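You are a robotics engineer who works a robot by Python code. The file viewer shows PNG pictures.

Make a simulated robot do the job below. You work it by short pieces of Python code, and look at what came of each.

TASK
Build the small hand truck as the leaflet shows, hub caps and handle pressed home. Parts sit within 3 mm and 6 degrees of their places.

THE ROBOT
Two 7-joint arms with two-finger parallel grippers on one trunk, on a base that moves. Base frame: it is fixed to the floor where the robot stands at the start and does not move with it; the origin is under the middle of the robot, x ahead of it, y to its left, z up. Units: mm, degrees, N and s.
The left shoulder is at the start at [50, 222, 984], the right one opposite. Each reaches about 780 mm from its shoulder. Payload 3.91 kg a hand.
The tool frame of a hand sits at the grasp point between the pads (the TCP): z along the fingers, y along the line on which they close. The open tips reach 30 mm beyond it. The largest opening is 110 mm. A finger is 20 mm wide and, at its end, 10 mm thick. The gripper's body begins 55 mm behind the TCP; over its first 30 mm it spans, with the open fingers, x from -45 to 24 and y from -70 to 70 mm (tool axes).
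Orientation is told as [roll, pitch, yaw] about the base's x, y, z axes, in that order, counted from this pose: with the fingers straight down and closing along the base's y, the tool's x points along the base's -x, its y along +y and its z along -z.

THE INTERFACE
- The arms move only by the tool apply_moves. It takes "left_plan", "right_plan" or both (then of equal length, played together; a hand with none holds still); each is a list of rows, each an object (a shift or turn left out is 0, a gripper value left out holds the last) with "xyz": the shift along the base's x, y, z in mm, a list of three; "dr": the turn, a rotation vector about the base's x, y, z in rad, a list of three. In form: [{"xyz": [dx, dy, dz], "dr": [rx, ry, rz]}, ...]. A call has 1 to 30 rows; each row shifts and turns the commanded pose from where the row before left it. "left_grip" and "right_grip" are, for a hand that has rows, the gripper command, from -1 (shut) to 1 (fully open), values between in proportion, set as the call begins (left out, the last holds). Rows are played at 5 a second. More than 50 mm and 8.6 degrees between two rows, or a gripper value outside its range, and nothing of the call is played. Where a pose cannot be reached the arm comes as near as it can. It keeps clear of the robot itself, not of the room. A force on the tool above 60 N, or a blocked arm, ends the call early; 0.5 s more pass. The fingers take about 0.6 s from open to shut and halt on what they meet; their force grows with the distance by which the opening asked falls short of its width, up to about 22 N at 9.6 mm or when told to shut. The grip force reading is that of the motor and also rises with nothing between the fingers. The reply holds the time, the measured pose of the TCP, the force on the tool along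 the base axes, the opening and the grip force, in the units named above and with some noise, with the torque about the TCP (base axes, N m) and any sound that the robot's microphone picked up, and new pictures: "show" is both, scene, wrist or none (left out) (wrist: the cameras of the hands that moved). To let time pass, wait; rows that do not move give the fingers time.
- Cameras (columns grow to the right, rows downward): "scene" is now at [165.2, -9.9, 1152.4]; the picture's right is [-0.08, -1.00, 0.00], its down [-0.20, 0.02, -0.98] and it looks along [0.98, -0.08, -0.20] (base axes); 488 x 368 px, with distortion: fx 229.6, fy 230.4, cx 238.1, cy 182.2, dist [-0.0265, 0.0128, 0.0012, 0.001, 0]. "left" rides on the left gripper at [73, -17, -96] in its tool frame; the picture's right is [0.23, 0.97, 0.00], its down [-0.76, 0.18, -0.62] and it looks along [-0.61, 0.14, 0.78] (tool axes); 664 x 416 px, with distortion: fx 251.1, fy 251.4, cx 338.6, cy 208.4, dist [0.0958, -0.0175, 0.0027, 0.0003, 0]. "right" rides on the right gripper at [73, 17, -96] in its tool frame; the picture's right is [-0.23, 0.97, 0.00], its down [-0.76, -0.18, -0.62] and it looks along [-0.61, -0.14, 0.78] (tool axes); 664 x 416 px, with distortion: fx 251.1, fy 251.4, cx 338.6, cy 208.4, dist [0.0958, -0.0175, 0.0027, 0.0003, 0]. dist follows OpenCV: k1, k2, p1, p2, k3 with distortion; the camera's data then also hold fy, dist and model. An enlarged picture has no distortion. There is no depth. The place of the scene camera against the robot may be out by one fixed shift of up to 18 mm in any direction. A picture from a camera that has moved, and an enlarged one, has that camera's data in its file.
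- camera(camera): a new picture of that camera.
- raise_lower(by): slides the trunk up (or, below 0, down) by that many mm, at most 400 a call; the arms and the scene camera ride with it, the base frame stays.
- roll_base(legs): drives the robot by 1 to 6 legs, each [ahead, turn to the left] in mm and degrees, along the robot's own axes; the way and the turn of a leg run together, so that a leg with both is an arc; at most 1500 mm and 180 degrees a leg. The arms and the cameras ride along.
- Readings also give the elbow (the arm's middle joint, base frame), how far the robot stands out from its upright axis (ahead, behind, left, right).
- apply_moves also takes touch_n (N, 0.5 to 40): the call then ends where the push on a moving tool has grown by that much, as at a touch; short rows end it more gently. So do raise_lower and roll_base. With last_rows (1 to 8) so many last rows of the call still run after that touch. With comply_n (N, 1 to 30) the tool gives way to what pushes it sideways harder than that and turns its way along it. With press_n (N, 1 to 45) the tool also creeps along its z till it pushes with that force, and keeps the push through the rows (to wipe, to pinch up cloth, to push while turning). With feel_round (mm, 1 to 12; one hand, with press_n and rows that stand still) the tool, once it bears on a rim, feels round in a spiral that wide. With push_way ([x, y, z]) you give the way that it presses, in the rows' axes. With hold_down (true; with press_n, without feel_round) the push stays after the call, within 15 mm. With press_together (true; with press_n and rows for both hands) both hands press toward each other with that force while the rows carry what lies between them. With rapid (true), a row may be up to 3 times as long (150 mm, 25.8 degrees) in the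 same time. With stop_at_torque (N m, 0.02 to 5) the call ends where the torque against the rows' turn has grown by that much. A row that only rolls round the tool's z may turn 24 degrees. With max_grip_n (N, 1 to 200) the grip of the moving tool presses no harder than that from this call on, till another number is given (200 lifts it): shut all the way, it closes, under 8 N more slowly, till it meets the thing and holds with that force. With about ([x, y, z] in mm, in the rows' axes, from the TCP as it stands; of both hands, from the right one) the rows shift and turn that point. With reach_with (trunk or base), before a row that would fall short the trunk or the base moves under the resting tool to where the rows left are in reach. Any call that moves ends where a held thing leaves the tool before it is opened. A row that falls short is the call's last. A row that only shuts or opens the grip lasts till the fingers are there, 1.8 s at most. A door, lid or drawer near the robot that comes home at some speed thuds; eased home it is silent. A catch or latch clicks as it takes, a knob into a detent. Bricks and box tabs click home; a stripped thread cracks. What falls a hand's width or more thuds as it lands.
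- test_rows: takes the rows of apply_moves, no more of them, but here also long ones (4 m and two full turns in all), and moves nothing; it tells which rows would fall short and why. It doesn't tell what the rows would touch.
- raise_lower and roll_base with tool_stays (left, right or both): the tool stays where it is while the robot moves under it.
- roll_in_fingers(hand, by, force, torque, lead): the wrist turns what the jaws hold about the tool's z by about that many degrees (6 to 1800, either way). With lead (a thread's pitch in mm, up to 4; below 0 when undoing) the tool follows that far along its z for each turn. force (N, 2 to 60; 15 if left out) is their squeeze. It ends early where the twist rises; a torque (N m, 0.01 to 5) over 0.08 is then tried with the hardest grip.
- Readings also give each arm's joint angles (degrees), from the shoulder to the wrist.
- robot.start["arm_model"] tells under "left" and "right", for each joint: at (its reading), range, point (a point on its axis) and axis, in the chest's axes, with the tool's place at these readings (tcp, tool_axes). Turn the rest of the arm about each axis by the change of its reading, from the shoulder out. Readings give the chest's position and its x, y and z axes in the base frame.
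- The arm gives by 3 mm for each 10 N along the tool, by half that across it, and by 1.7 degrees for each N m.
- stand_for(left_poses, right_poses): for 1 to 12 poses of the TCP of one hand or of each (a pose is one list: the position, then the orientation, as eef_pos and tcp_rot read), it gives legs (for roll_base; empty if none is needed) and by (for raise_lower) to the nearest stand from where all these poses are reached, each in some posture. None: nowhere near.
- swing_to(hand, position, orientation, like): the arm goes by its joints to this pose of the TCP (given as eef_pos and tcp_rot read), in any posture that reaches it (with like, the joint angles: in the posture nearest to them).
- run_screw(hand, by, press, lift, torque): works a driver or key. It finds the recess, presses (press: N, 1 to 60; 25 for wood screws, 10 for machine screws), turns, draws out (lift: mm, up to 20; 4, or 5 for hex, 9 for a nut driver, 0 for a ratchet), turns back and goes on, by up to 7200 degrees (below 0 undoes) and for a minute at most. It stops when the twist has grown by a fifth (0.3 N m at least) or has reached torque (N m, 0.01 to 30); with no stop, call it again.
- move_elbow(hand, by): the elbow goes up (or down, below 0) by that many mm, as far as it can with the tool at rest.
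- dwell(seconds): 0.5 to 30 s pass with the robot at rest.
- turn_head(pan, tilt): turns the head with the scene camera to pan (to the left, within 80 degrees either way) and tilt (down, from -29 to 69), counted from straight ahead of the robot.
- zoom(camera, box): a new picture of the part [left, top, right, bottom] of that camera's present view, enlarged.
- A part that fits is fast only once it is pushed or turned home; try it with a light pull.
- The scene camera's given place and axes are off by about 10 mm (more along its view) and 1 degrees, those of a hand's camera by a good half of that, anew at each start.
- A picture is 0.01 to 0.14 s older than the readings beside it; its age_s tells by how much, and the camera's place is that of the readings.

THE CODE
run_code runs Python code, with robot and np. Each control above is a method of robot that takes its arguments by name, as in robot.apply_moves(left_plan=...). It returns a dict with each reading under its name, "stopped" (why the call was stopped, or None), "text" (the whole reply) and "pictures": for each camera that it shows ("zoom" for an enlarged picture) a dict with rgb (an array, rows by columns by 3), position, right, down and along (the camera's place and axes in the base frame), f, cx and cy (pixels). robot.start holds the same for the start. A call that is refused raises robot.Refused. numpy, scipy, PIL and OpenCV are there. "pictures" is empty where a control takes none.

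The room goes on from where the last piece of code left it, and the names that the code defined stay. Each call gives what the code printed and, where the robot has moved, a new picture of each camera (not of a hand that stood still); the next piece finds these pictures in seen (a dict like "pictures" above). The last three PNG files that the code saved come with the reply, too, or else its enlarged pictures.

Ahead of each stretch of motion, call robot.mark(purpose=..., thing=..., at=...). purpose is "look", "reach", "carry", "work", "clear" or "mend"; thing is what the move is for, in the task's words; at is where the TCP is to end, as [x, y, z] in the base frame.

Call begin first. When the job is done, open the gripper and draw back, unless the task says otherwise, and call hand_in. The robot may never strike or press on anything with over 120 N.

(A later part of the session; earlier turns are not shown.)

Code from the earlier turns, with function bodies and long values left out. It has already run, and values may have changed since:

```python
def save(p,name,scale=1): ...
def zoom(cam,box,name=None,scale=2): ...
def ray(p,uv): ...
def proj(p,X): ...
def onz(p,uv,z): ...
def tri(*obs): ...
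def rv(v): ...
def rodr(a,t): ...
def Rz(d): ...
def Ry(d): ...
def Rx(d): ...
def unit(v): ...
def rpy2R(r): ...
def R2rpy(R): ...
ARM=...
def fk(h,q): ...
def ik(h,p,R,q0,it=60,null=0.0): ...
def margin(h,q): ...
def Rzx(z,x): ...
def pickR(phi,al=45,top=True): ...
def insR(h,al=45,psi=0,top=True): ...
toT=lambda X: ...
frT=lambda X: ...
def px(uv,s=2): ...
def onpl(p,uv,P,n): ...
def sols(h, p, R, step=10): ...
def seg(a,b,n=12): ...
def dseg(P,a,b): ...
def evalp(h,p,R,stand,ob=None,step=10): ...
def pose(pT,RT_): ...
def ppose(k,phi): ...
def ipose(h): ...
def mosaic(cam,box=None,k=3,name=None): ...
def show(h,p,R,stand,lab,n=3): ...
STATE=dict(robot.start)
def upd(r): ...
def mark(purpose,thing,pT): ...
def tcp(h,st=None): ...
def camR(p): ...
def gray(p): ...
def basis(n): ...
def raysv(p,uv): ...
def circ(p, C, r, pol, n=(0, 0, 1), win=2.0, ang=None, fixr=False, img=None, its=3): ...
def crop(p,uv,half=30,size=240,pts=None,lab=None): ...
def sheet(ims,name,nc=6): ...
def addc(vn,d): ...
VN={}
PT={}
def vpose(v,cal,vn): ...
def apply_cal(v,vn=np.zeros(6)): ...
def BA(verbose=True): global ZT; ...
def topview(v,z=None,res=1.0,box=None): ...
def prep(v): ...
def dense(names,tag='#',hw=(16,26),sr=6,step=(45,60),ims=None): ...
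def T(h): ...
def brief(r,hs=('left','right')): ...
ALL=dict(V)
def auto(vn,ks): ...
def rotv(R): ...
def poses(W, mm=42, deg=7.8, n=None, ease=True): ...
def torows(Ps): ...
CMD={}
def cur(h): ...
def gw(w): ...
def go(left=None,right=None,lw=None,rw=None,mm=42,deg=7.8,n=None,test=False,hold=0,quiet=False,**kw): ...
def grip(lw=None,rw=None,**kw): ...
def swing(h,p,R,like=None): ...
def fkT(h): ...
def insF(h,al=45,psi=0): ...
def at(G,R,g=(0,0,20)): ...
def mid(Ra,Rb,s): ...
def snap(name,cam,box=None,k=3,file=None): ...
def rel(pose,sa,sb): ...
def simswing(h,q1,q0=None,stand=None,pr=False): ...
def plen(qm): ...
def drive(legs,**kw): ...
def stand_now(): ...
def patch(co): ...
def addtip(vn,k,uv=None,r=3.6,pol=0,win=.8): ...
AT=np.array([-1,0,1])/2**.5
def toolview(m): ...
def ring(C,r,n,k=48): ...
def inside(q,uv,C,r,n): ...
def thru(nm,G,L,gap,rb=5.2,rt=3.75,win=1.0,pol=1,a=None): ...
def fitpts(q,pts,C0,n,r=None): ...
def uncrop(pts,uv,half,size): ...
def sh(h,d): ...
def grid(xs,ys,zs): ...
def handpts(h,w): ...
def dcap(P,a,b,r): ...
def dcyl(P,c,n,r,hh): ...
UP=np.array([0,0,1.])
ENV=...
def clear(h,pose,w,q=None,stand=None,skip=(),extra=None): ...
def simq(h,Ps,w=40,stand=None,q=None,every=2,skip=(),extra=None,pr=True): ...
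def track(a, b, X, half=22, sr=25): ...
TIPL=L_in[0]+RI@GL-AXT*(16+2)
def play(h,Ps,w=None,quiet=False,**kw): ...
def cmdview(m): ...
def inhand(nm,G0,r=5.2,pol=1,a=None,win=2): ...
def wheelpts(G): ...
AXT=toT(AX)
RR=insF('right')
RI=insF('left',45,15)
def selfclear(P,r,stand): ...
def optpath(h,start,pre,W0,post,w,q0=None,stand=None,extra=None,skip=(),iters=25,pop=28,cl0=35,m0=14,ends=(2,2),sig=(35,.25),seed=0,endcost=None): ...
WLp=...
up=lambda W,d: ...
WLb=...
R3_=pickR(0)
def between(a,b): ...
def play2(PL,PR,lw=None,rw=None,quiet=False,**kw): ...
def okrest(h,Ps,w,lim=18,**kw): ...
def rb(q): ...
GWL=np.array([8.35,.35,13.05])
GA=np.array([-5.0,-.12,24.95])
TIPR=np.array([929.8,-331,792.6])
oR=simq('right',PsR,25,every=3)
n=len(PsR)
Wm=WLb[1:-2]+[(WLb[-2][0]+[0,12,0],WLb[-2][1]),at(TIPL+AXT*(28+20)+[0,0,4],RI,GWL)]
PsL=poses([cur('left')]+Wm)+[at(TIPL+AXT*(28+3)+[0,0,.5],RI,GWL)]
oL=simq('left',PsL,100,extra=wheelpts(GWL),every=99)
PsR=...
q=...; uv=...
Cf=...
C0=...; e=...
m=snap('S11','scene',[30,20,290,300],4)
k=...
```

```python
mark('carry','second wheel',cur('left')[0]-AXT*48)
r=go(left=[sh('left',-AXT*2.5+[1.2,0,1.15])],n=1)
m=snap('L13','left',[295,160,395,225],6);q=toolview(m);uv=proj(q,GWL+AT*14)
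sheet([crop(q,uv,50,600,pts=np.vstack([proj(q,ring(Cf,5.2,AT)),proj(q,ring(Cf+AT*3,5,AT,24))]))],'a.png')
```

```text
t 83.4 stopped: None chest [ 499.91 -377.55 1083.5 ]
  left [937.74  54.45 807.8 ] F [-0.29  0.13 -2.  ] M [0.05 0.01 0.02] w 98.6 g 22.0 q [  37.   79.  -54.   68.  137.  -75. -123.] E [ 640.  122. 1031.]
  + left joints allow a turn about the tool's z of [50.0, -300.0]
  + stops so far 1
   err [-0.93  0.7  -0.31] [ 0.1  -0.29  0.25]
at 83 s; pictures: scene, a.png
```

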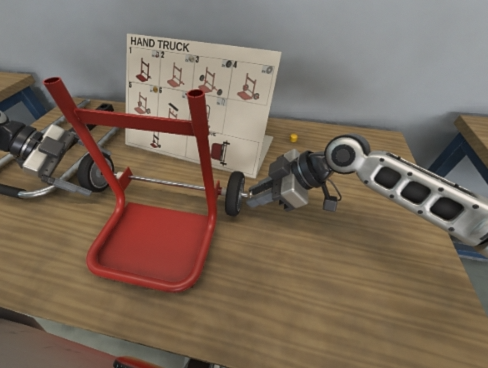

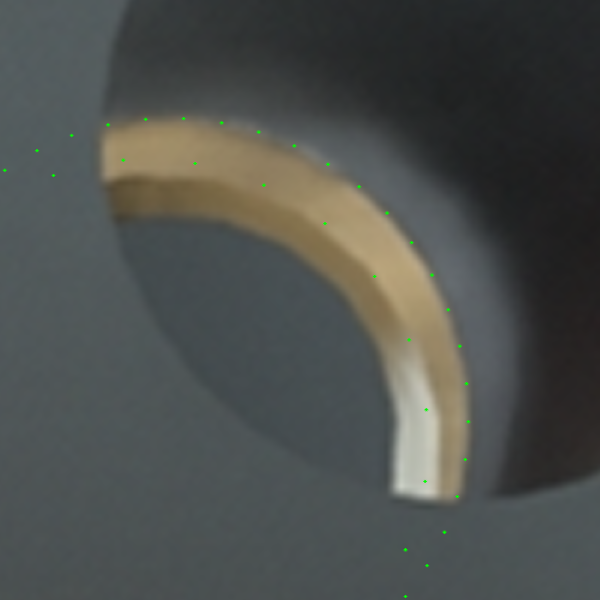

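```python
def line(P0,d,n): return [(P0[0]+np.array(d)*i/n,P0[1]) for i in range(1,n+1)]
L_in=sh('left',-AXT*1.5+[.35,0,.3])
r=play('left',[cur('left'),L_in]+line(L_in,-AXT*45,10),touch_n=5)
print((L_in[0]-T('left')[0])@AXT)
m=snap('L14','left',[290,150,400,219],6,'a.png');q=toolview(m)
C,rr,e,E=circ(q,GWL-15.3*AT,4,-1,n=AT,win=1,img=rb(q));print('tip',RI@(C-GWL+15.3*AT),rr,e)
q=toolview(snap('R18','right',[285,140,395,209],6));uv=proj(q,GA)
im=crop(q,uv,70,700);sheet([np.clip((im.astype(float)-40)*3,0,255).astype(np.uint8)],'b.png')
```

```text
t 85.9 stopped: None chest [ 500.25 -377.29 1083.9 ]
  left [936.05   9.84 807.1 ] F [ 1.4   4.16 -2.7 ] M [ 0.04  0.02 -0.03] w 98.6 g 21.6 q [  35.   81.  -54.   79.  136.  -66. -117.] E [ 634.  127. 1037.]
  + left joints allow a turn about the tool's z of [50.0, -290.0]
  + stops so far 1
   err [-1.76  2.57 -1.31] [ 0.1  -0.29  0.35]
42.475456782391184
tip [ 0.24 -0.01 -0.36] 3.983426469054337 0.0022190400943702393
at 86 s; pictures: scene, left, a.png, b.png
```

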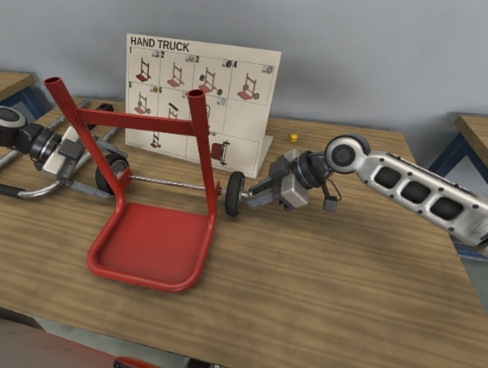

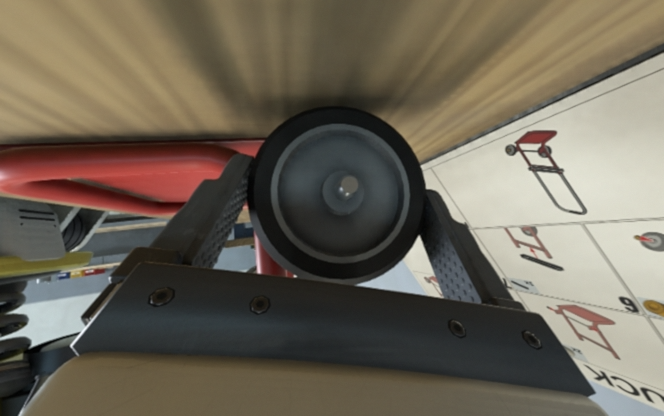

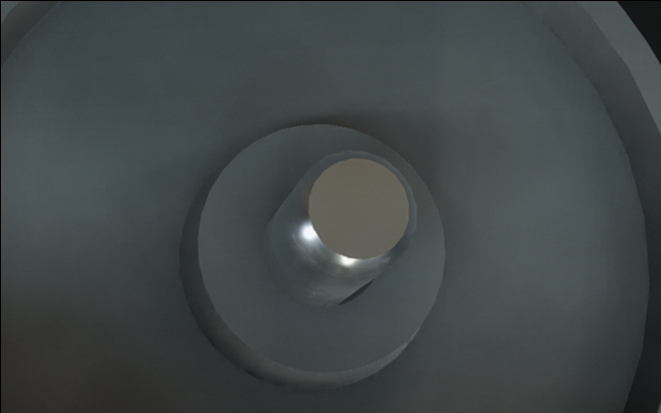

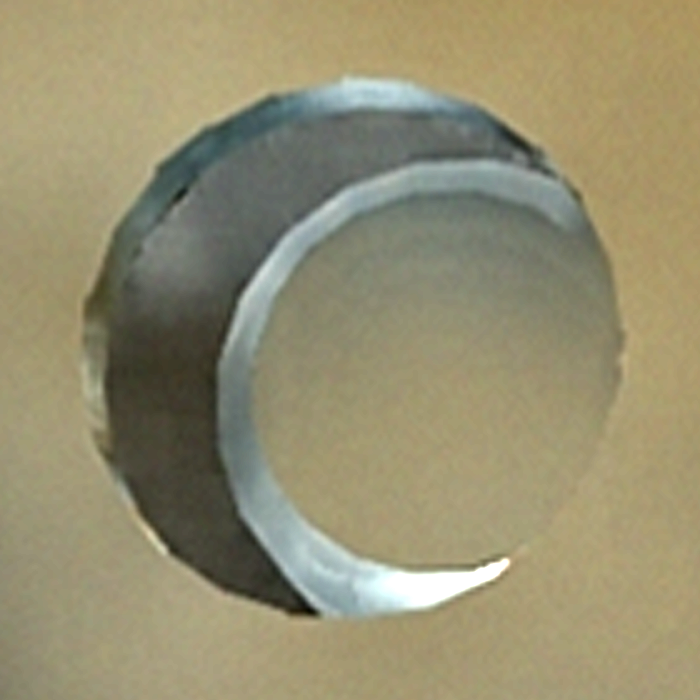

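```python
TIPL=cur('left')[0]+RI@C+AXT*1.0;print(TIPL)
Cb,rr,e=fitpts(q,uncrop([(82,345),(110,240),(200,130),(345,77),(470,100),(580,200),(624,340),(510,560),(340,617),(165,553)],uv,70,700),GA,AT);print(Cb,rr,e)
C0=Cb+AT*9;C,rr,e=fitpts(q,uncrop([(575,195),(480,157),(380,170),(290,225),(235,315),(218,410),(245,515),(310,605)],uv,70,700),C0,AT);d=RR@(C-C0);print(d,rr,e)
if np.linalg.norm(d)<2:
    R_in=sh('right',d+AXT*2.5)
    mark('carry','washer',R_in[0]+AXT*18)
    r=play('right',[cur('right'),R_in]+line(R_in,AXT*17.5,6),touch_n=3)
    print((T('right')[0]-R_in[0])@AXT)
    snap('R19','right',[285,140,395,209],6,'a.png');snap('S12','scene',[205,160,285,220],6,'c.png')
```

```text
[942.64  20.12 793.52]
[-4.96 -0.11 24.99] 5.337964845318794 0.025643739019314094
[-0.76  0.02 -0.79] 5.028323568478069 0.09372028818532929
t 87.8 stopped: stopped in row 7 (right hand): the force on the tool changed by as much as was asked; the commanded pose now lies on the row's line, as far along as the tool got chest [ 500.09 -377.77 1083.9 ]
  right [ 929.76 -346.12  805.7 ] F [-0.22 -0.98  0.3 ] M [0.03 0.01 0.02] w 23.8 g 21.5 q [ 57.  23. -73.  92.  85. -55. -38.] E [ 764. -720.  933.]
  + right joints allow a turn about the tool's z of [210.0, -130.0]
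  + stops so far 1
  + stopped in row 7 (right hand) the force on the tool changed by as much as was asked; the commanded pose now lies on the row's line, as far along as the tool got
   err [ 1.07 -5.97 -0.22] [ 0.1  -0.21  0.39]
11.56008621489306
at 88 s; pictures: scene, right, a.png, c.png
```

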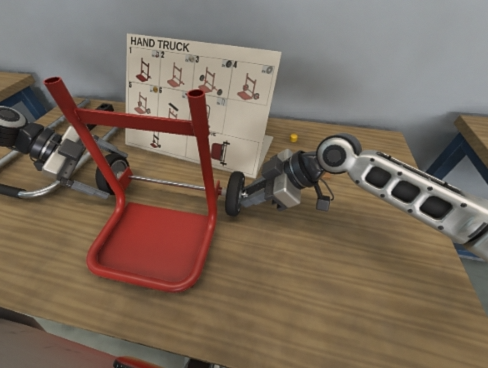

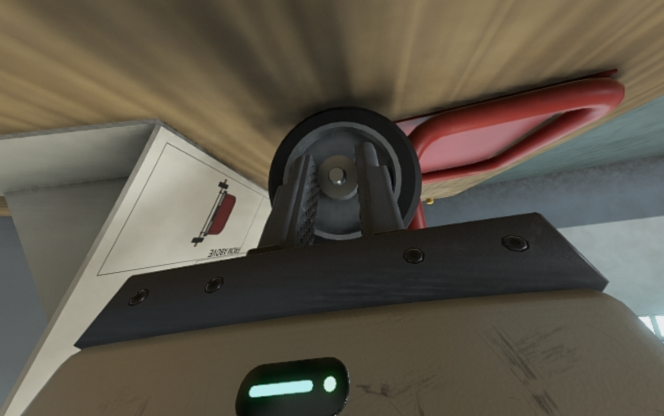

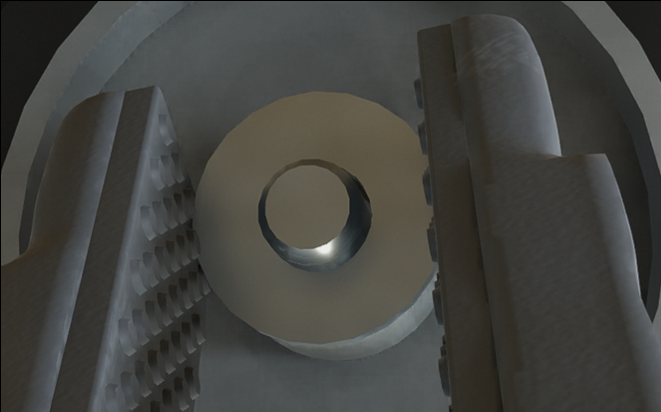

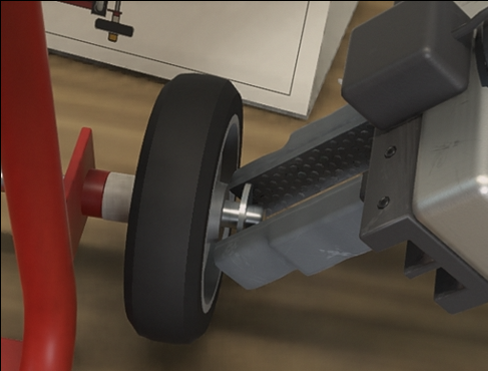

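```python
CMD['right']=(R_in[0]+AXT*11.6,R_in[1]);P0=cur('right')
mark('work','washer',P0[0])
r=grip(rw=29)
r=play('right',[P0]+line(P0,-AXT*9.5,1),quiet=True)
r=grip(rw=15)
snap('S13','scene',[205,160,285,220],6,'b.png')
if r['right_grip_width']<17:
    P1=cur('right');r=play('right',[P1]+line(P1,AXT*9.5,4),touch_n=3)
    print((T('right')[0]-R_in[0])@AXT)
snap('R20','right',[285,140,395,209],6,'a.png');snap('S14','scene',[205,160,285,220],6,'c.png');
```

```text
t 88.3 stopped: None chest [ 500.1  -377.67 1083.9 ]
  right [ 929.96 -346.15  805.6 ] F [-0.68 -0.62 -0.5 ] M [ 0.01 -0.02  0.01] w 28.9 g 0.0 q [ 57.  23. -73.  92.  85. -55. -38.] E [ 764. -720.  933.]
  + left_mean force [-0.52, 1.33, -3.8]
  + right_mean force [-0.02, -0.68, 0.2]
  + right joints allow a turn about the tool's z of [210.0, -130.0]
  + stops so far 1
t 89.4 stopped: None chest [ 500.1  -377.67 1083.9 ]
  right [ 930.12 -356.64  806.4 ] F [ 0.4  -0.85 -0.3 ] M [ 0.01  0.02 -0.01] w 15.0 g 0.0 q [ 56.  25. -72.  93.  86. -55. -38.] E [ 759. -730.  935.]
  + left_mean force [-0.44, 0.84, -3.44]
  + right_mean force [-0.01, -0.03, 0.46]
  + right joints allow a turn about the tool's z of [210.0, -130.0]
  + stops so far 1
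t 90.9 stopped: stopped in row 4 (right hand): the force on the tool changed by as much as was asked; the commanded pose now lies on the row's line, as far along as the tool got chest [ 500.1  -377.67 1083.9 ]
  right [ 930.27 -349.41  805.7 ] F [-0.73 -1.02 -0.4 ] M [-0.01  0.    0.01] w 14.8 g 0.2 q [ 56.  23. -73.  92.  85. -55. -37.] E [ 759. -723.  935.]
  + right joints allow a turn about the tool's z of [210.0, -130.0]
  + stops so far 1
  + stopped in row 4 (right hand) the force on the tool changed by as much as was asked; the commanded pose now lies on the row's line, as far along as the tool got
   err [ 1.74 -3.36 -0.22] [-0.2  -0.07  0.33]
8.290633652000492
at 91 s; pictures: scene, right, b.png, a.png, c.png
```

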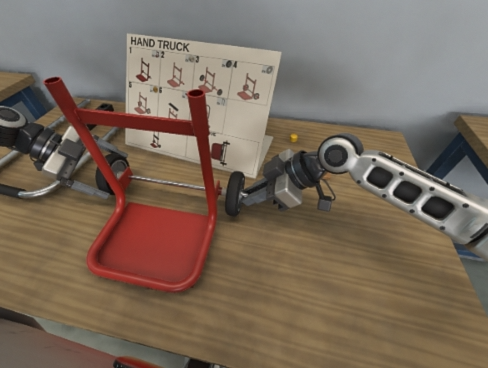

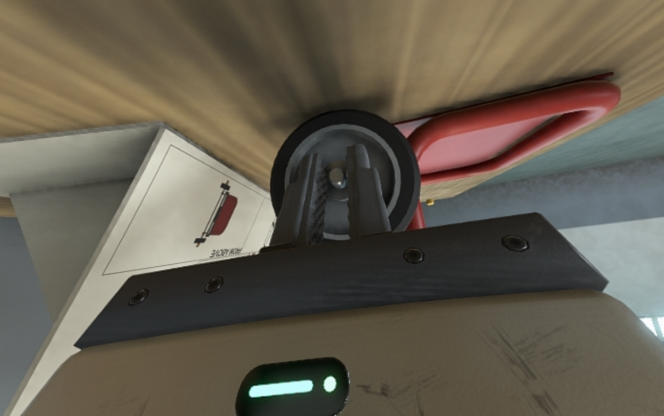

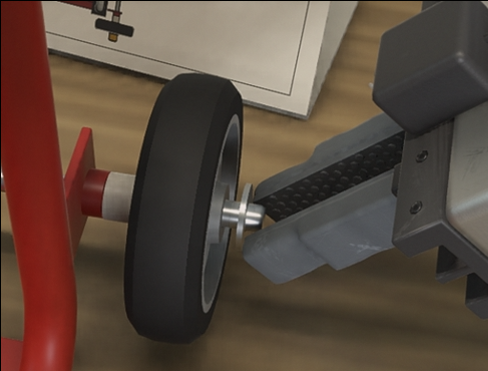

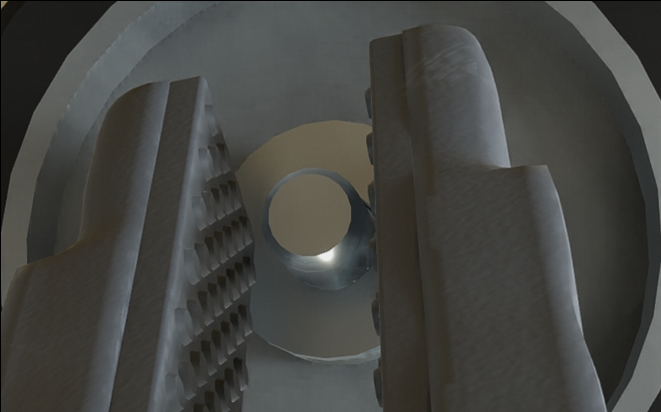

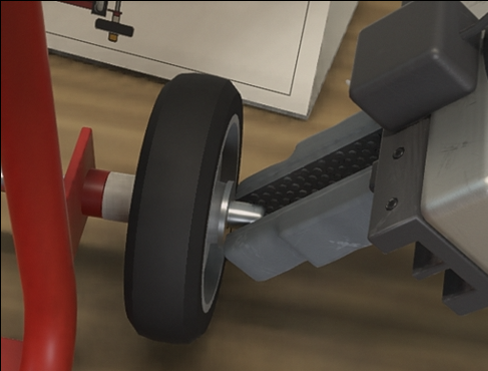

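```python
CMD['right']=(R_in[0]+AXT*8.5,R_in[1])
ENV['whL']=lambda P:dcyl(P,[940,-8,792],AXT,50,14)
ENV['rack']=lambda P:dcyl(P,[1092,-488,741],UP,58,3.5)
for phi in (-20,-10,0,10):
    for al in (45,52):
        Rw=pickR(phi,al);r_=[x for x in evalp('left',*at([1099,-464,763],Rw),stand_now()) if x[4][5]<0]
        print(phi,al,[(x[1],round(x[2]),round(clear('left',at([1099,-464,763],Rw),38,x[4],skip=['rack','table'])[0])) for x in sorted(r_,key=lambda x:x[1])])
Rw=pickR(-5);p0=cur('left')[0]
WLw=optpath('left',cur('left'),[(p0+AXT*42+[-5,0,30],RI)],[(WLp[1][0]+[0,15,0],WLp[1][1]),WLp[2],WLp[3],at([930,-490,830],mid(WLp[3][1],Rw,.6))],[at([1099,-464.3,795],Rw)],70,iters=36,pop=24,m0=9,sig=(22,.17),cl0=30,ends=(2,0))
oL=simq('left',poses(WLw),70);print([round(selfclear(x[5],x[6],stand_now())) for x in oL])
go(left=WLw[1:],test=True);
```

```text
-20 45 [(0, 6, 27), (10, 12, 18), (20, 17, 4), (30, 21, -10), (40, 25, -23), (50, 28, -34), (60, 30, -43), (70, 31, -50), (80, 31, -49), (90, 31, -44), (100, 29, -54), (110, 27, -46), (120, 21, -51), (130, 13, -44), (140, 5, -30)]
-20 52 [(-10, 0, 23), (0, 8, 20), (10, 14, 16), (20, 19, 9), (30, 23, -2), (40, 26, -15), (50, 29, -26), (60, 31, -36), (70, 33, -44), (80, 33, -51), (90, 32, -55), (100, 31, -49), (110, 28, -56), (120, 20, -52), (130, 12, -48), (140, 4, -37)]
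-10 45 [(0, 5, 39), (10, 10, 34), (20, 14, 20), (30, 18, 7), (40, 21, -7), (50, 24, -19), (60, 26, -29), (70, 27, -38), (80, 27, -45), (90, 26, -50), (100, 25, -50), (110, 23, -44), (120, 20, -50), (130, 13, -40), (140, 6, -21)]
-10 52 [(-10, 1, 29), (0, 6, 27), (10, 11, 29), (20, 15, 25), (30, 19, 12), (40, 23, -1), (50, 25, -12), (60, 27, -21), (70, 28, -28), (80, 28, -36), (90, 27, -43), (100, 26, -47), (110, 23, -46), (120, 20, -46), (130, 12, -42), (140, 5, -25)]
0 45 [(0, 2, 46), (10, 6, 46), (20, 10, 33), (30, 14, 18), (40, 17, 5), (50, 19, -7), (60, 21, -18), (70, 22, -27), (80, 22, -35), (90, 21, -40), (100, 20, -44), (110, 18, -41), (120, 15, -35), (130, 12, -23), (140, 6, -5)]
0 52 [(0, 3, 38), (10, 7, 40), (20, 11, 40), (30, 15, 26), (40, 18, 12), (50, 20, 0), (60, 22, -11), (70, 22, -19), (80, 22, -27), (90, 22, -34), (100, 20, -40), (110, 18, -37), (120, 15, -34), (130, 12, -25), (140, 5, -7)]
10 45 [(10, 3, 56), (20, 6, 42), (30, 9, 28), (40, 12, 14), (50, 14, 2), (60, 15, -8), (70, 16, -15), (80, 16, -20), (90, 16, -27), (100, 14, -28), (110, 12, -27), (120, 10, -22), (130, 7, -10), (140, 4, 6)]
10 52 [(10, 3, 57), (20, 7, 51), (30, 10, 36), (40, 12, 22), (50, 14, 10), (60, 15, -1), (70, 16, -9), (80, 16, -15), (90, 15, -20), (100, 14, -25), (110, 12, -22), (120, 9, -19), (130, 6, -9), (140, 3, 8)]
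cost 103.62500419283597
0 [938.   7. 808.] [  35.   80.  -54.   79.  136.  -67. -116.] e0 m28 c-13 whL [ 635.  126. 1035.]
2 [929.  56. 838.] [  38.   82.  -52.   71.  135.  -78. -119.] e0 m29 c21 whL [ 632.  129. 1046.]
4 [852.  86. 832.] [  32.   93.  -56.   78.  137.  -80. -125.] e0 m27 c45 whL [ 598.  137. 1087.]
6 [770. 101. 825.] [  27.  104.  -64.   88.  139.  -78. -132.] e0 m25 c57 table [ 570.  134. 1135.]
8 [744.  47. 831.] [  27.  106.  -65.   99.  140.  -77. -127.] e0 m24 c51 plate [ 565.  132. 1147.]
10 [738. -36. 842.] [  27.  106.  -63.  113.  141.  -70. -117.] e0 m23 c48 plate [ 565.  132. 1147.]
12 [ 735. -119.  851.] [  27.  101.  -59.  125.  138.  -63. -103.] e0 m19 c47 upL [ 579.  136. 1124.]
14 [ 732. -203.  858.] [ 27.  89. -55. 132. 131. -57. -86.] e0 m12 c33 cross [ 608.  135. 1069.]
16 [ 731. -260.  859.] [ 27.  79. -55. 135. 123. -51. -86.] e0 m9 c39 cross [ 631.  125. 1023.]
18 [ 730. -305.  859.] [ 27.  70. -56. 136. 114. -46. -92.] e0 m8 c42 plate [649. 108. 983.]
20 [ 729. -345.  858.] [  26.   61.  -58.  135.  106.  -43. -100.] e0 m9 c40 plate [664.  86. 946.]
22 [ 729. -378.  856.] [  25.   53.  -59.  133.  102.  -42. -112.] e0 m11 c32 upR [674.  62. 916.]
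24 [ 728. -401.  855.] [  24.   48.  -59.  129.  102.  -42. -129.] e0 m15 c32 whR [676.  41. 893.]
26 [ 728. -413.  853.] [  22.   44.  -58.  126.  105.  -44. -148.] e0 m18 c30 whR [673.  28. 878.]
28 [ 734. -416.  848.] [  24.   46.  -62.  132.   82.  -37. -138.] e0 m12 c43 upR [678.  34. 887.]
30 [ 749. -419.  839.] [  22.   45.  -62.  136.   56.  -38. -128.] e0 m8 c43 upR [673.  30. 880.]
32 [ 772. -420.  829.] [  17.   41.  -61.  136.   34.  -41. -126.] e0 m8 c40 table [658.  18. 863.]
34 [ 802. -422.  819.] [  13.   37.  -59.  134.   15.  -42. -128.] e0 m10 c37 table [643.   2. 845.]
36 [ 836. -425.  812.] [   9.   32.  -58.  129.   -2.  -40. -131.] e0 m15 c34 whR [628. -20. 828.]
38 [ 876. -429.  810.] [   9.   25.  -56.  124.  -13.  -44. -133.] e0 m20 c20 table [628. -53. 813.]
40 [ 941. -439.  809.] [  19.   13.  -53.  114.   -9.  -63. -134.] e0 m30 c5 plate [ 675. -115.  810.]
42 [1023. -453.  809.] [  32.    1.  -49.   93.   -7.  -73. -134.] e0 m24 c20 plate [ 731. -184.  837.]
44 [1085. -463.  809.] [  43.   -9.  -45.   70.   -7.  -75. -133.] e0 m14 c16 upR [ 771. -235.  881.]
  worst e 0 m 8 (-13, 'whL')
[99, 99, 99, 99, 99, 99, 99, 99, 99, 99, 99, 99, 99, 99, 93, 81, 71, 66, 67, 72, 73, 75, 79, 83, 83, 84, 85, 82, 72, 61, 52, 45, 40, 38, 39, 43, 50, 59, 62, 69, 62, 44, 31, 26, 27]
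44 rows: left hand would fall short: row 28, 29, 30 (row 28: the arm would meet the other arm; short by 34.0 mm and 7.0 degrees; the last pose is in reach with the trunk moved by -100.0 mm; with reach_with the robot looks for a place from which the rows are in reach)
at 91 s; pictures: scene
```

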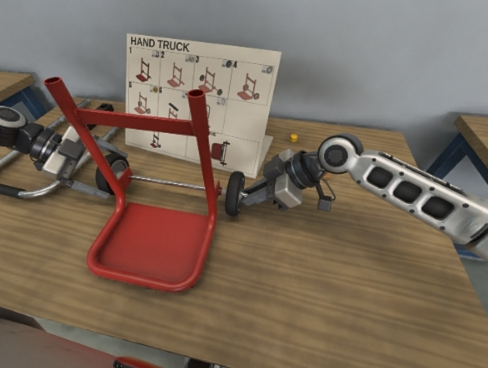

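```python
s=stand_now();SH=(s[0],s[1],s[2],s[3]+85)
for phi in (-10,0,8):
    for al in (45,52):
        Rw=pickR(phi,al);r_=[x for x in evalp('left',*at([1099,-464,763],Rw),SH) if x[4][5]<0]
        print(phi,al,[(x[1],round(x[2]),round(clear('left',at([1099,-464,763],Rw),38,x[4],SH,skip=['rack','table'])[0])) for x in sorted(r_,key=lambda x:x[1])][:8],r_[0][4].round())
Rw=pickR(0,50)
st0=(p0+[0,0,85],RI);qs=np.array(STATE['left_joint angles'])
W0=[at([790,20,860],mid(RI,Rw,.15)),at([745,-200,845],mid(RI,Rw,.4)),at([800,-440,830],mid(RI,Rw,.7)),at([980,-490,810],mid(RI,Rw,.95))]
WLw=optpath('left',st0,[],W0,[at([1099,-464.3,790],Rw)],38,q0=qs,stand=SH,iters=40,pop=24,m0=9,sig=(22,.2),cl0=33,ends=(2,0))
oL=simq('left',poses(WLw),38,SH,qs);print([round(selfclear(x[5],x[6],SH)) for x in oL])
```

```text
-10 45 [(-10, 1, 39), (0, 5, 39), (10, 9, 37), (20, 12, 26), (30, 15, 16), (40, 18, 7), (50, 20, -3), (60, 21, -12)] [  36.  -11.  -43.   53.  -13.  -52. -134.]
-10 52 [(-10, 2, 39), (0, 6, 39), (10, 10, 39), (20, 14, 32), (30, 17, 22), (40, 19, 12), (50, 21, 4), (60, 22, -4)] [  33.   -9.  -45.   55.  -22.  -47. -127.]
0 45 [(0, 2, 46), (10, 5, 46), (20, 8, 42), (30, 11, 31), (40, 13, 22), (50, 15, 12), (60, 16, 1), (70, 16, -7)] [  45.  -10.  -62.   46.   -7.  -58. -111.]
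0 52 [(0, 3, 48), (10, 6, 48), (20, 9, 48), (30, 12, 39), (40, 14, 29), (50, 15, 20), (60, 16, 11), (70, 16, 2)] [  43.   -9.  -64.   48.  -17.  -56. -104.]
8 45 [(10, 2, 54), (20, 4, 51), (30, 6, 42), (40, 8, 32), (50, 9, 23), (60, 10, 16), (70, 10, 11), (80, 10, 8)] [ 54. -13. -80.  38.   6. -61. -95.]
8 52 [(10, 2, 56), (20, 4, 56), (30, 6, 50), (40, 8, 41), (50, 9, 33), (60, 10, 25), (70, 10, 19), (80, 10, 15)] [ 55. -13. -90.  39.   4. -61. -85.]
cost 49.61757456386967
0 [938.   7. 893.] [  35.   80.  -54.   79.  136.  -67. -116.] e0 m28 c19 upL [ 635.  126. 1120.]
2 [885.  27. 891.] [  32.   90.  -56.   89.  131.  -65. -118.] e0 m33 c30 whL [ 607.  136. 1159.]
4 [830.  32. 885.] [  30.   98.  -58.  103.  118.  -61. -113.] e0 m41 c44 upL [ 584.  137. 1197.]
6 [789. -22. 873.] [  28.  101.  -64.  113.  123.  -54. -126.] e0 m31 c34 upL [ 577.  136. 1206.]
8 [ 765. -101.  861.] [  27.   96.  -65.  122.  118.  -48. -124.] e0 m22 c42 upL [ 590.  137. 1183.]
10 [ 752. -182.  851.] [  26.   84.  -65.  126.  108.  -47. -120.] e0 m18 c35 upL [ 617.  131. 1127.]
12 [ 754. -238.  845.] [  25.   77.  -68.  133.   83.  -37. -109.] e0 m11 c40 plate [ 630.  122. 1096.]
14 [ 758. -287.  840.] [ 22.  68. -69. 136.  51. -33. -95.] e0 m8 c36 plate [ 639.  105. 1053.]
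16 [ 766. -329.  836.] [ 15.  59. -67. 135.  25. -34. -90.] e0 m9 c44 upR [ 635.   81. 1006.]
18 [ 776. -365.  833.] [ 10.  50. -66. 131.   7. -32. -93.] e0 m13 c35 upR [624.  53. 968.]
20 [ 791. -393.  829.] [  6.  41. -65. 127.  -8. -33. -97.] e0 m17 c35 plate [610.  20. 935.]
22 [ 838. -415.  826.] [   8.   28.  -64.  121.  -17.  -51. -102.] e0 m23 c46 upR [622. -39. 902.]
24 [ 905. -433.  823.] [  15.   16.  -63.  108.  -25.  -62. -105.] e0 m36 c35 whR [ 652. -102.  889.]
26 [ 981. -449.  816.] [  24.    5.  -60.   90.  -24.  -66. -109.] e0 m28 c46 axle [ 697. -163.  901.]
28 [1063. -462.  806.] [  37.   -6.  -56.   63.  -18.  -63. -113.] e0 m17 c34 rack [ 748. -222.  941.]
29 [1084. -464.  803.] [  41.  -10.  -55.   54.  -17.  -61. -113.] e0 m13 c30 upR [ 760. -240.  957.]
  worst e 0 m 8 (19, 'upL')
[99, 99, 99, 99, 99, 99, 99, 99, 99, 99, 99, 99, 99, 99, 84, 68, 57, 52, 53, 59, 57, 56, 65, 74, 70, 51, 36, 25, 19, 19]
at 91 s; pictures: none, as the robot has not moved
```

```python
Rc=pickR(15);pr0=cur('right')[0]
PsR=poses([cur('right'),(pr0-AXT*30+[0,0,12],RR),at([965,-520,815],mid(RR,Rc,.5)),at([1040,-665,790],Rc)]);oR=simq('right',PsR,15,every=99)
PsL=[cur('left')]+line(cur('left'),AXT*24+[0,0,4],3);PsL+=[PsL[-1]]*(len(PsR)-len(PsL))
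print([round(clear('left',up(PsL[-1],z),110)[0]) for z in (0,20,40,60,85)])
mark('clear','second wheel',PsL[-1][0]);r=grip(lw=110)
r=play2(PsL,PsR)
def lift(by,**kw):
    z0=stand_now()[3];r=upd(robot.raise_lower(by=float(by),**kw));brief(r);dz=stand_now()[3]-z0
    for h in list(CMD):
        if kw.get('tool_stays') not in (h,'both'): CMD[h]=up(CMD[h],by)
        print(h,'err',T(h)[0]-CMD[h][0],dz)
    return r
if not r['stopped']:
    mark('reach','second washer',WLw[-1][0]);r=lift(85)
    Wn=[(WLw[1][0]+[0,10,0],WLw[1][1])]+WLw[2:]
    PsL=poses([cur('left')]+Wn);oL=simq('left',PsL,38,every=3);go(left=Wn+[up(Wn[-1],-27)],test=True)
    oR=simq('right',[cur('right')],15,pr=False);print(min(between(a,oR[0]) for a in oL),[round(x[3]) for x in simq('left',PsL,110,pr=False)[:6]])
```

```text
0 [ 928. -349.  806.] [ 56.  24. -73.  93.  85. -55. -37.] e0 m47 c-1 axle [ 762. -722.  933.]
19 [1026. -669.  804.] [  66.   60.  -86.  101.   46.  -36. -139.] e0 m33 c38 table [ 668. -861. 1017.]
  worst e 0 m 33 (-1, 'axle')
[3, 4, 11, 16, 32]
t 91.5 stopped: None chest [ 498.83 -379.03 1083.  ]
  left [937.38   8.37 806.9 ] F [ 0.35 -0.44  0.1 ] M [-0.04 -0.02  0.  ] w 110.1 g 0.0 q [  35.   80.  -54.   79.  136.  -66. -117.] E [ 634.  127. 1034.]
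  + left_mean force [0.1, 0.23, -1.51]
  + right_mean force [-0.22, -0.71, -0.27]
  + left joints allow a turn about the tool's z of [60.0, -290.0]
  + stops so far 1
t 95.9 stopped: None chest [ 498.84 -378.93 1083.3 ]
  left [937.86  33.49 811.5 ] F [ 0.71  0.02 -0.1 ] M [0.02 0.01 0.01] w 110.1 g 0.1 q [  35.   80.  -53.   74.  136.  -71. -119.] E [ 640.  126. 1038.]
  right [1028.38 -669.37  805.2 ] F [ 0.01  0.91 -0.3 ] M [-0.01 -0.01  0.02] w 14.9 g 0.2 q [  65.   60.  -86.  101.   46.  -36. -140.] E [ 666. -858. 1015.]
  + left joints allow a turn about the tool's z of [50.0, -290.0]
  + right joints allow a turn about the tool's z of [360.0, -90.0]
  + stops so far 1
   err [-0.58  2.23 -0.91] [ 0.22 -0.25  0.38]
   err [ 2.04 -0.71  1.06] [-0.25 -0.17  0.22]
t 98.3 stopped: the arm was blocked (the scanner: something stands in the trunk's way); the commanded pose is now the measured one chest [ 499.77 -377.93 1133.3 ]
  left [936.56  33.54 861.1 ] F [-0.08  0.21 -0.3 ] M [ 0.04 -0.02 -0.03] w 110.1 g 0.1 q [  36.   80.  -53.   74.  136.  -71. -119.] E [ 638.  126. 1084.]
  right [1028.24 -669.66  853.7 ] F [0.05 0.4  0.7 ] M [-0.04 -0.02 -0.03] w 14.9 g 0.0 q [  66.   60.  -86.  101.   46.  -36. -139.] E [ 669. -863. 1066.]
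  + stops so far 2
left err [ -1.88   2.29 -36.31] 50.0
right err [  1.9   -1.   -35.44] 50.0
0 [938.  31. 897.] [  38.   83.  -52.   77.  136.  -74. -115.] e0 m28 c27 whL [ 630.  129. 1098.]
3 [856.  42. 890.] [  34.   98.  -55.   96.  128.  -68. -116.] e0 m36 c44 whL [ 583.  137. 1159.]
6 [791.  -7. 873.] [  32.  105.  -63.  113.  126.  -59. -126.] e0 m31 c39 upL [ 562.  133. 1189.]
9 [ 759. -124.  858.] [  30.   97.  -64.  128.  119.  -50. -121.] e0 m16 c48 cross [ 584.  137. 1155.]
12 [ 753. -224.  846.] [  29.   83.  -64.  136.   94.  -41. -110.] e0 m8 c42 plate [ 621.  130. 1089.]
15 [ 760. -296.  839.] [ 25.  69. -68. 142.  49. -37. -90.] e0 m2 c35 plate [ 644.  107. 1025.]
18 [ 772. -354.  834.] [ 17.  55. -68. 139.  15. -38. -89.] e0 m5 c36 upR [642.  68. 957.]
21 [ 795. -396.  829.] [ 12.  42. -68. 133.  -7. -43. -95.] e0 m11 c38 plate [633.  20. 905.]
24 [ 875. -426.  824.] [  19.   23.  -68.  120.  -17.  -66. -102.] e0 m24 c38 whR [670. -70. 869.]
27 [ 984. -450.  816.] [  31.    7.  -65.   94.  -18.  -73. -108.] e0 m30 c47 axle [ 727. -155.  882.]
30 [1084. -464.  803.] [  45.   -6.  -60.   61.  -10.  -67. -113.] e0 m17 c16 upR [ 776. -226.  932.]
  worst e 0 m 2 (16, 'upR')
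30 rows: every row is in reach
93.53192693190448 [32, 46, 37, 33, 33, 29]
at 98 s; pictures: scene, right, left
```

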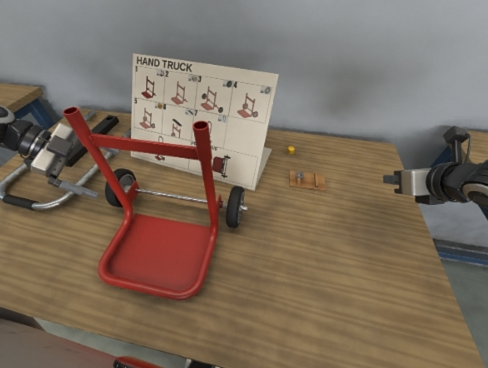

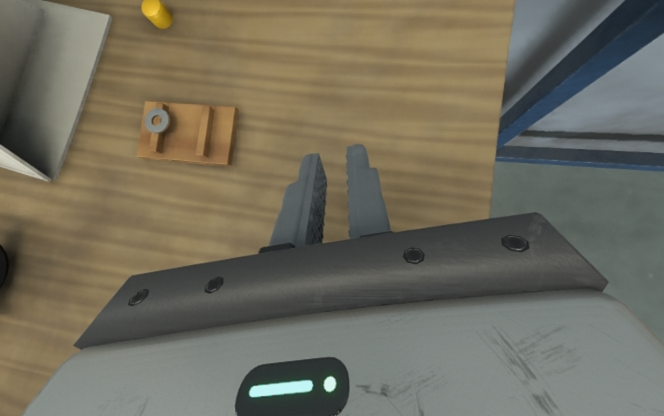

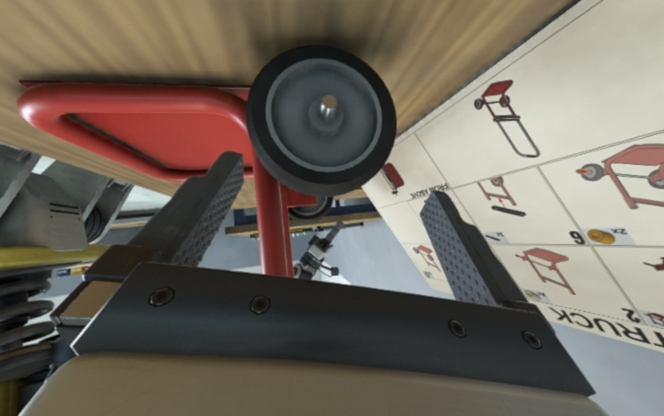

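```python
for h in ARM: CMD[h]=((up(CMD[h],-35)[0]+T(h)[0]+fkT(h)[0])/3,mid(CMD[h][1],T(h)[1],.5))
snap('L15','left',[240,30,420,200],4);snap('R21','right',[110,0,260,170],4,'a.png')
Rw=pickR(2,50);END=at([1099,-464.3,790],Rw)
def ec(o):
    x=simq('left',[up(END,-27)],38,q=o[0],skip=['rack','table'],pr=False)[0];return max(36-x[3],0)**2/30+max(8-x[2],0)**2/10
WLw=optpath('left',cur('left'),[],[(Wn[0][0]+[0,15,-5],Wn[0][1])]+Wn[1:-1],[END],38,iters=45,pop=24,m0=8,sig=(15,.13),cl0=33,ends=(1,0),endcost=ec)
PsL=poses(WLw);oL=simq('left',PsL,38);print([round(selfclear(x[5],x[6],stand_now())) for x in oL],[round(x[3]) for x in simq('left',PsL,110,pr=False)[:6]])
simq('left',[up(END,-27)],38,q=oL[-1][0],skip=['rack','table'])
go(left=WLw[1:]+[up(END,-27)],test=True);
```

```text
cost 53.03763990707946
0 [938.  33. 862.] [  36.   80.  -53.   73.  136.  -71. -119.] e0 m28 c4 whL [ 636.  126. 1085.]
2 [889.  53. 896.] [  34.   91.  -54.   83.  136.  -73. -119.] e0 m28 c46 whL [ 602.  136. 1132.]
4 [830.  35. 898.] [  32.  101.  -60.   95.  142.  -71. -133.] e0 m22 c50 upL [ 575.  136. 1172.]
6 [788. -34. 880.] [  31.  103.  -66.  109.  145.  -62. -144.] e0 m19 c34 upL [ 570.  135. 1177.]
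8 [ 760. -110.  862.] [  30.   98.  -68.  119.  140.  -54. -147.] e0 m24 c43 upL [ 583.  137. 1156.]
10 [ 745. -185.  849.] [  29.   86.  -67.  123.  130.  -52. -146.] e0 m21 c31 upL [ 613.  133. 1103.]
12 [ 746. -235.  844.] [  29.   82.  -69.  131.  115.  -36. -143.] e0 m13 c40 plate [ 622.  129. 1084.]
14 [ 751. -279.  841.] [  28.   76.  -72.  136.   87.  -25. -131.] e0 m8 c37 plate [ 635.  120. 1056.]
16 [ 758. -319.  838.] [  23.   68.  -71.  137.   50.  -21. -111.] e0 m7 c43 plate [ 641.  103. 1015.]
18 [ 769. -354.  837.] [  13.   58.  -65.  136.   25.  -23. -107.] e0 m8 c32 upR [630.  78. 966.]
20 [ 782. -386.  836.] [   6.   48.  -61.  132.    8.  -25. -111.] e0 m12 c32 plate [614.  45. 922.]
22 [ 832. -417.  837.] [   8.   32.  -59.  128.   -4.  -45. -114.] e0 m16 c38 upR [623. -22. 875.]
24 [ 908. -442.  838.] [  16.   18.  -58.  116.  -13.  -57. -117.] e0 m28 c37 whR [659. -91. 858.]
26 [ 984. -456.  831.] [  25.    5.  -56.   98.  -16.  -67. -119.] e0 m28 c48 whR [ 703. -158.  869.]
28 [1064. -464.  809.] [  37.   -7.  -52.   69.  -17.  -69. -118.] e0 m16 c36 upR [ 748. -225.  907.]
29 [1084. -465.  803.] [  41.  -10.  -52.   60.  -18.  -67. -117.] e0 m13 c31 rack [ 760. -243.  923.]
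  worst e 0 m 7 (4, 'whL')
[99, 99, 99, 99, 99, 99, 99, 99, 99, 99, 99, 99, 99, 99, 99, 90, 74, 63, 55, 53, 48, 41, 50, 63, 76, 58, 40, 26, 19, 18] [14, 35, 47, 52, 23, 17]
0 [1084. -465.  776.] [  40.  -11.  -52.   55.  -19.  -63. -114.] e0 m12 c36 upR [ 756. -247.  921.]
  worst e 0 m 12 (36, 'upR')
30 rows: every row is in reach
at 98 s; pictures: scene, a.png
```

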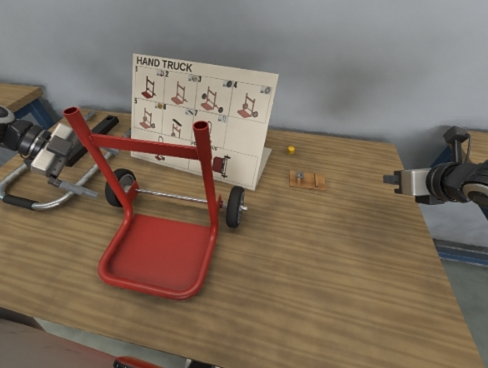

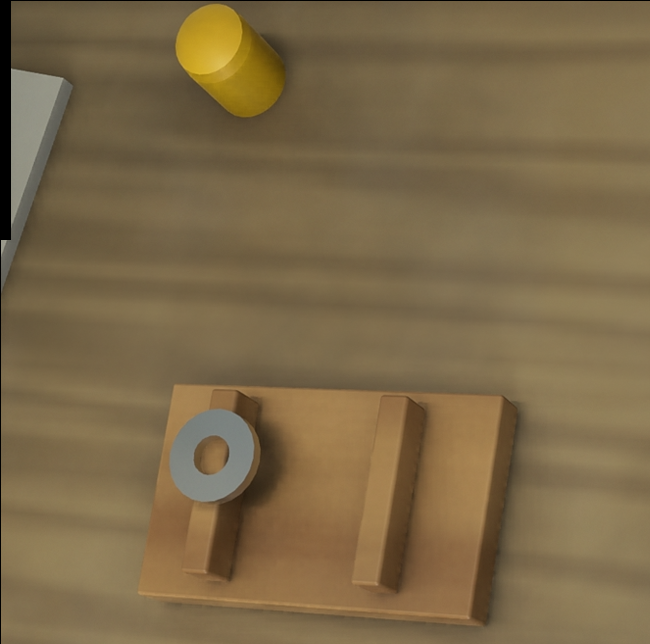

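```python
mark('reach','second washer',PsL[-1][0])
r=play('left',PsL[:22],40)
if not r['stopped'] and okrest('left',PsL[21:],38,lim=20):
    r=play('left',PsL[21:27])
    if not r['stopped'] and okrest('left',PsL[26:],38,lim=18):
        r=play('left',PsL[26:])
        snap('L16','left',[240,130,440,255],4,'a.png')
print(oL[21][0],oL[26][0],oL[-1][0])
```

```text
t 103.0 stopped: None chest [ 499.58 -377.81 1133.3 ]
  left [ 802.61 -400.65  835.2 ] F [-1.01 -0.89  0.6 ] M [ 0.02 -0.03 -0.03] w 39.9 g 0.0 q [   4.   40.  -58.  131.    2.  -35. -114.] E [606.  13. 896.]
  + left joints allow a turn about the tool's z of [150.0, -110.0]
  + stops so far 2
   err [ 0.79  1.53 -1.43] [-0.16 -0.34 -0.08]
rest: clearance 31 err 0.1
t 104.4 stopped: None chest [ 499.48 -377.8  1133.8 ]
  left [ 984.61 -454.48  831.2 ] F [ 0.26 -0.33 -0.2 ] M [-0.   -0.03  0.  ] w 39.9 g 0.0 q [  24.    6.  -55.   98.  -17.  -66. -120.] E [ 702. -160.  864.]
  + left joints allow a turn about the tool's z of [140.0, -40.0]
  + stops so far 2
   err [ 0.21  1.46 -0.26] [ 0.06 -0.41  0.07]
rest: clearance 31 err 0.1
t 105.4 stopped: None chest [ 499.57 -377.91 1133.8 ]
  left [1083.5  -463.05  801.9 ] F [ 0.8   0.81 -0.1 ] M [0.03 0.03 0.04] w 39.9 g 0.1 q [  41.  -10.  -52.   61.  -18.  -67. -117.] E [ 759. -243.  918.]
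  + left joints allow a turn about the tool's z of [110.0, -90.0]
  + stops so far 2
   err [-0.19  1.79 -0.96] [-0.19 -0.21 -0.33]
[   5.54   39.58  -59.04  131.52    1.25  -35.92 -112.62] [  25.25    5.48  -55.74   98.04  -16.12  -66.77 -119.15] [  41.    -10.4   -51.59   59.79  -17.7   -67.21 -116.93]
at 105 s; pictures: scene, left, a.png
```

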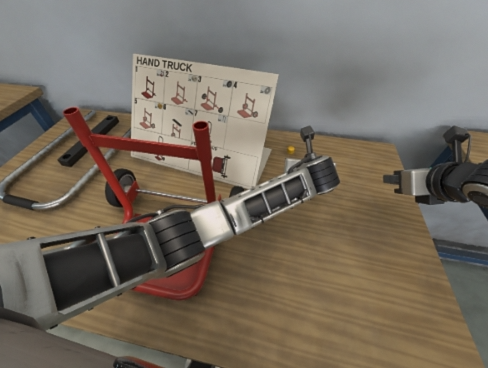

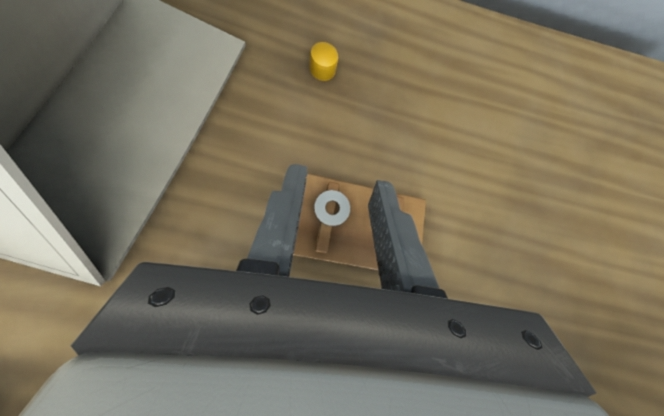

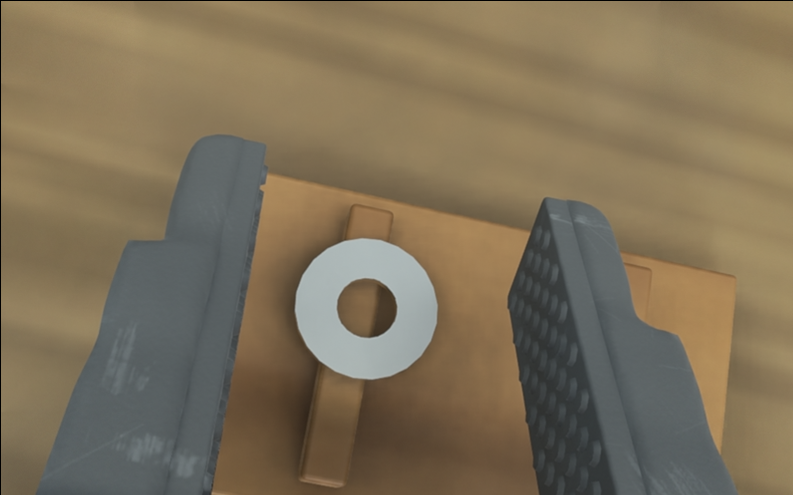

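```python
A50=np.array([-np.sin(np.radians(50)),0,np.cos(np.radians(50))]);K=np.array([-10.,0,30])
q=cmdview(ALL['L16']);C,rr,e,E=circ(q,onz(q,(367,308),755.4),12.5,-1);CA=q['position']+(C-q['position'])*12.45/rr;print(C,rr,e,CA)
snap('L17','left',[270,25,380,94],6)
G0=K-A50*5.3+np.array([-.3,0,-.35])
W=at(CA,Rw,G0);print(W[0]-cur('left')[0])
mark('reach','second washer',W[0])
r=go(left=[W],mm=14)
snap('L18','left',[285,165,395,234],6,'a.png');C=inhand('L18',G0,12.45,-1,a=A50);print(G0)
```

```text
[1099.8  -465.38  755.4 ] 12.574321810115151 0.011000899988622415 [1099.41 -465.2   757.09]
[ -0.36  -0.92 -24.12]
t 106.4 stopped: None chest [ 499.66 -378.02 1133.8 ]
  left [1083.37 -465.75  778.5 ] F [-0.72  0.69  0.  ] M [ 0.08 -0.03  0.04] w 39.9 g 0.0 q [  40.  -11.  -53.   56.  -19.  -63. -114.] E [ 755. -244.  917.]
  + left joints allow a turn about the tool's z of [110.0, -100.0]
  + stops so far 2
   err [ 0.05  0.   -0.24] [-0.19 -0.21 -0.33]
L18 in hand [-6.5  -1.3  25.93] r 12.372 e 0.007 by size [-7.05 -1.19 26.71]
[-6.24  0.   26.24]
at 106 s; pictures: scene, left, a.png
```

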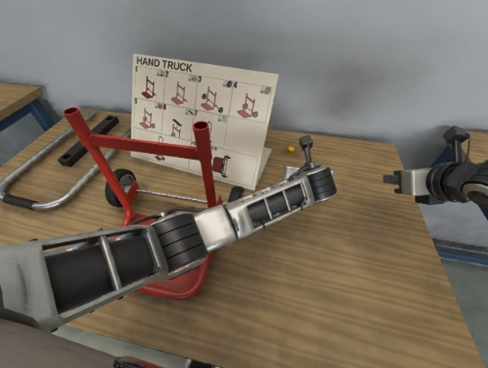

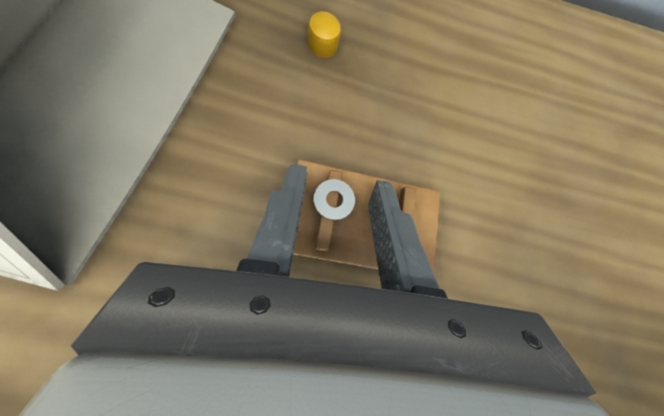

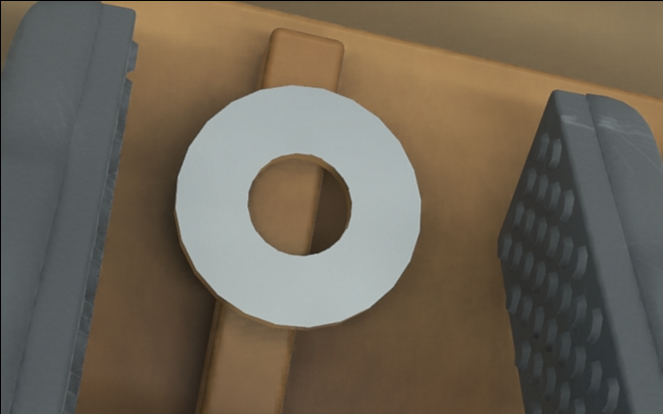

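```python
d=Rw@(np.array([-7.0,-1.2,26.6])-np.array([-5.7,.2,26.0]));print(d)
r=go(left=[sh('left',d)],lw=0,n=1,hold=2)
snap('L19','left',[285,165,395,234],6,'a.png');C=inhand('L19',[-5.7,.2,26.0],12.43,-1,a=A50)
RI50=insF('left',50,15);GB=C
WLb=optpath('left',cur('left'),[END],WLw[-2:0:-1]+[],[at(TIPL+AXT*24+[0,0,8],RI50,GB)],25,iters=12,pop=24,m0=8,sig=(12,.08),cl0=33,ends=(2,1))
PsL=poses(WLb)+[at(TIPL+AXT*(3+5),RI50,GB)];oL=simq('left',PsL,25,every=3);print([round(x[3]) for x in oL])
go(left=WLb[1:],test=True);
```

```text
[-0.42  1.39 -1.38]
t 107.1 stopped: None chest [ 499.46 -378.   1133.8 ]
  left [1082.84 -465.18  779.  ] F [ 1.59 -0.19  2.3 ] M [ 0.01 -0.03 -0.02] w 23.4 g 22.0 q [  40.  -10.  -53.   56.  -19.  -63. -114.] E [ 757. -245.  917.]
  + left_mean force [0.57, -0.02, 1.37]
  + right_mean force [0.39, 0.07, -0.03]
  + left joints allow a turn about the tool's z of [110.0, -100.0]
  + stops so far 2
   err [-0.06 -0.81  1.64] [-0.18 -0.31 -0.43]
L19 in hand [-5.71  0.21 25.98] r 12.354 e 0.055 by size [-6.24  0.32 26.74]
cost 54.943128829463845
0 [1083. -464.  777.] [  40.  -11.  -53.   55.  -19.  -63. -114.] e0 m12 c6 rack [ 756. -246.  921.]
3 [1022. -462.  830.] [  30.    0.  -54.   88.  -17.  -67. -119.] e0 m23 c46 upR [ 722. -186.  882.]
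6 [ 903. -449.  841.] [  15.   14.  -57.  116.  -14.  -62. -116.] e0 m28 c37 plate [ 655. -108.  854.]
9 [ 800. -401.  843.] [   4.   36.  -56.  134.    7.  -47. -114.] e0 m10 c35 upR [608.   0. 886.]
12 [ 758. -343.  847.] [  11.   61.  -61.  138.   40.  -22. -116.] e0 m6 c38 upR [622.  89. 980.]
15 [ 746. -277.  852.] [  25.   78.  -70.  138.   88.  -22. -134.] e0 m6 c54 plate [ 626.  124. 1065.]
18 [ 740. -200.  859.] [  27.   90.  -67.  130.  129.  -40. -151.] e0 m14 c45 upL [ 602.  136. 1120.]
21 [758. -91. 871.] [  27.  103.  -67.  119.  146.  -53. -154.] e0 m18 c49 upL [ 572.  135. 1179.]
24 [810.  23. 885.] [  27.  103.  -62.   97.  149.  -67. -145.] e0 m15 c64 upL [ 573.  134. 1181.]
27 [897.  65. 864.] [  28.   87.  -50.   77.  136.  -72. -123.] e0 m28 c33 whL [ 612.  134. 1114.]
30 [939.  49. 809.] [  30.   75.  -49.   67.  130.  -69. -122.] e0 m34 c7 axle [ 643.  118. 1059.]
  worst e 0 m 5 (6, 'rack')
[6, 27, 32, 46, 49, 39, 37, 43, 40, 35, 36, 35, 38, 46, 52, 54, 55, 57, 45, 37, 50, 49, 40, 52, 64, 65, 57, 33, 30, 20, 7]
29 rows: every row is in reach
at 107 s; pictures: scene, left, a.png
```

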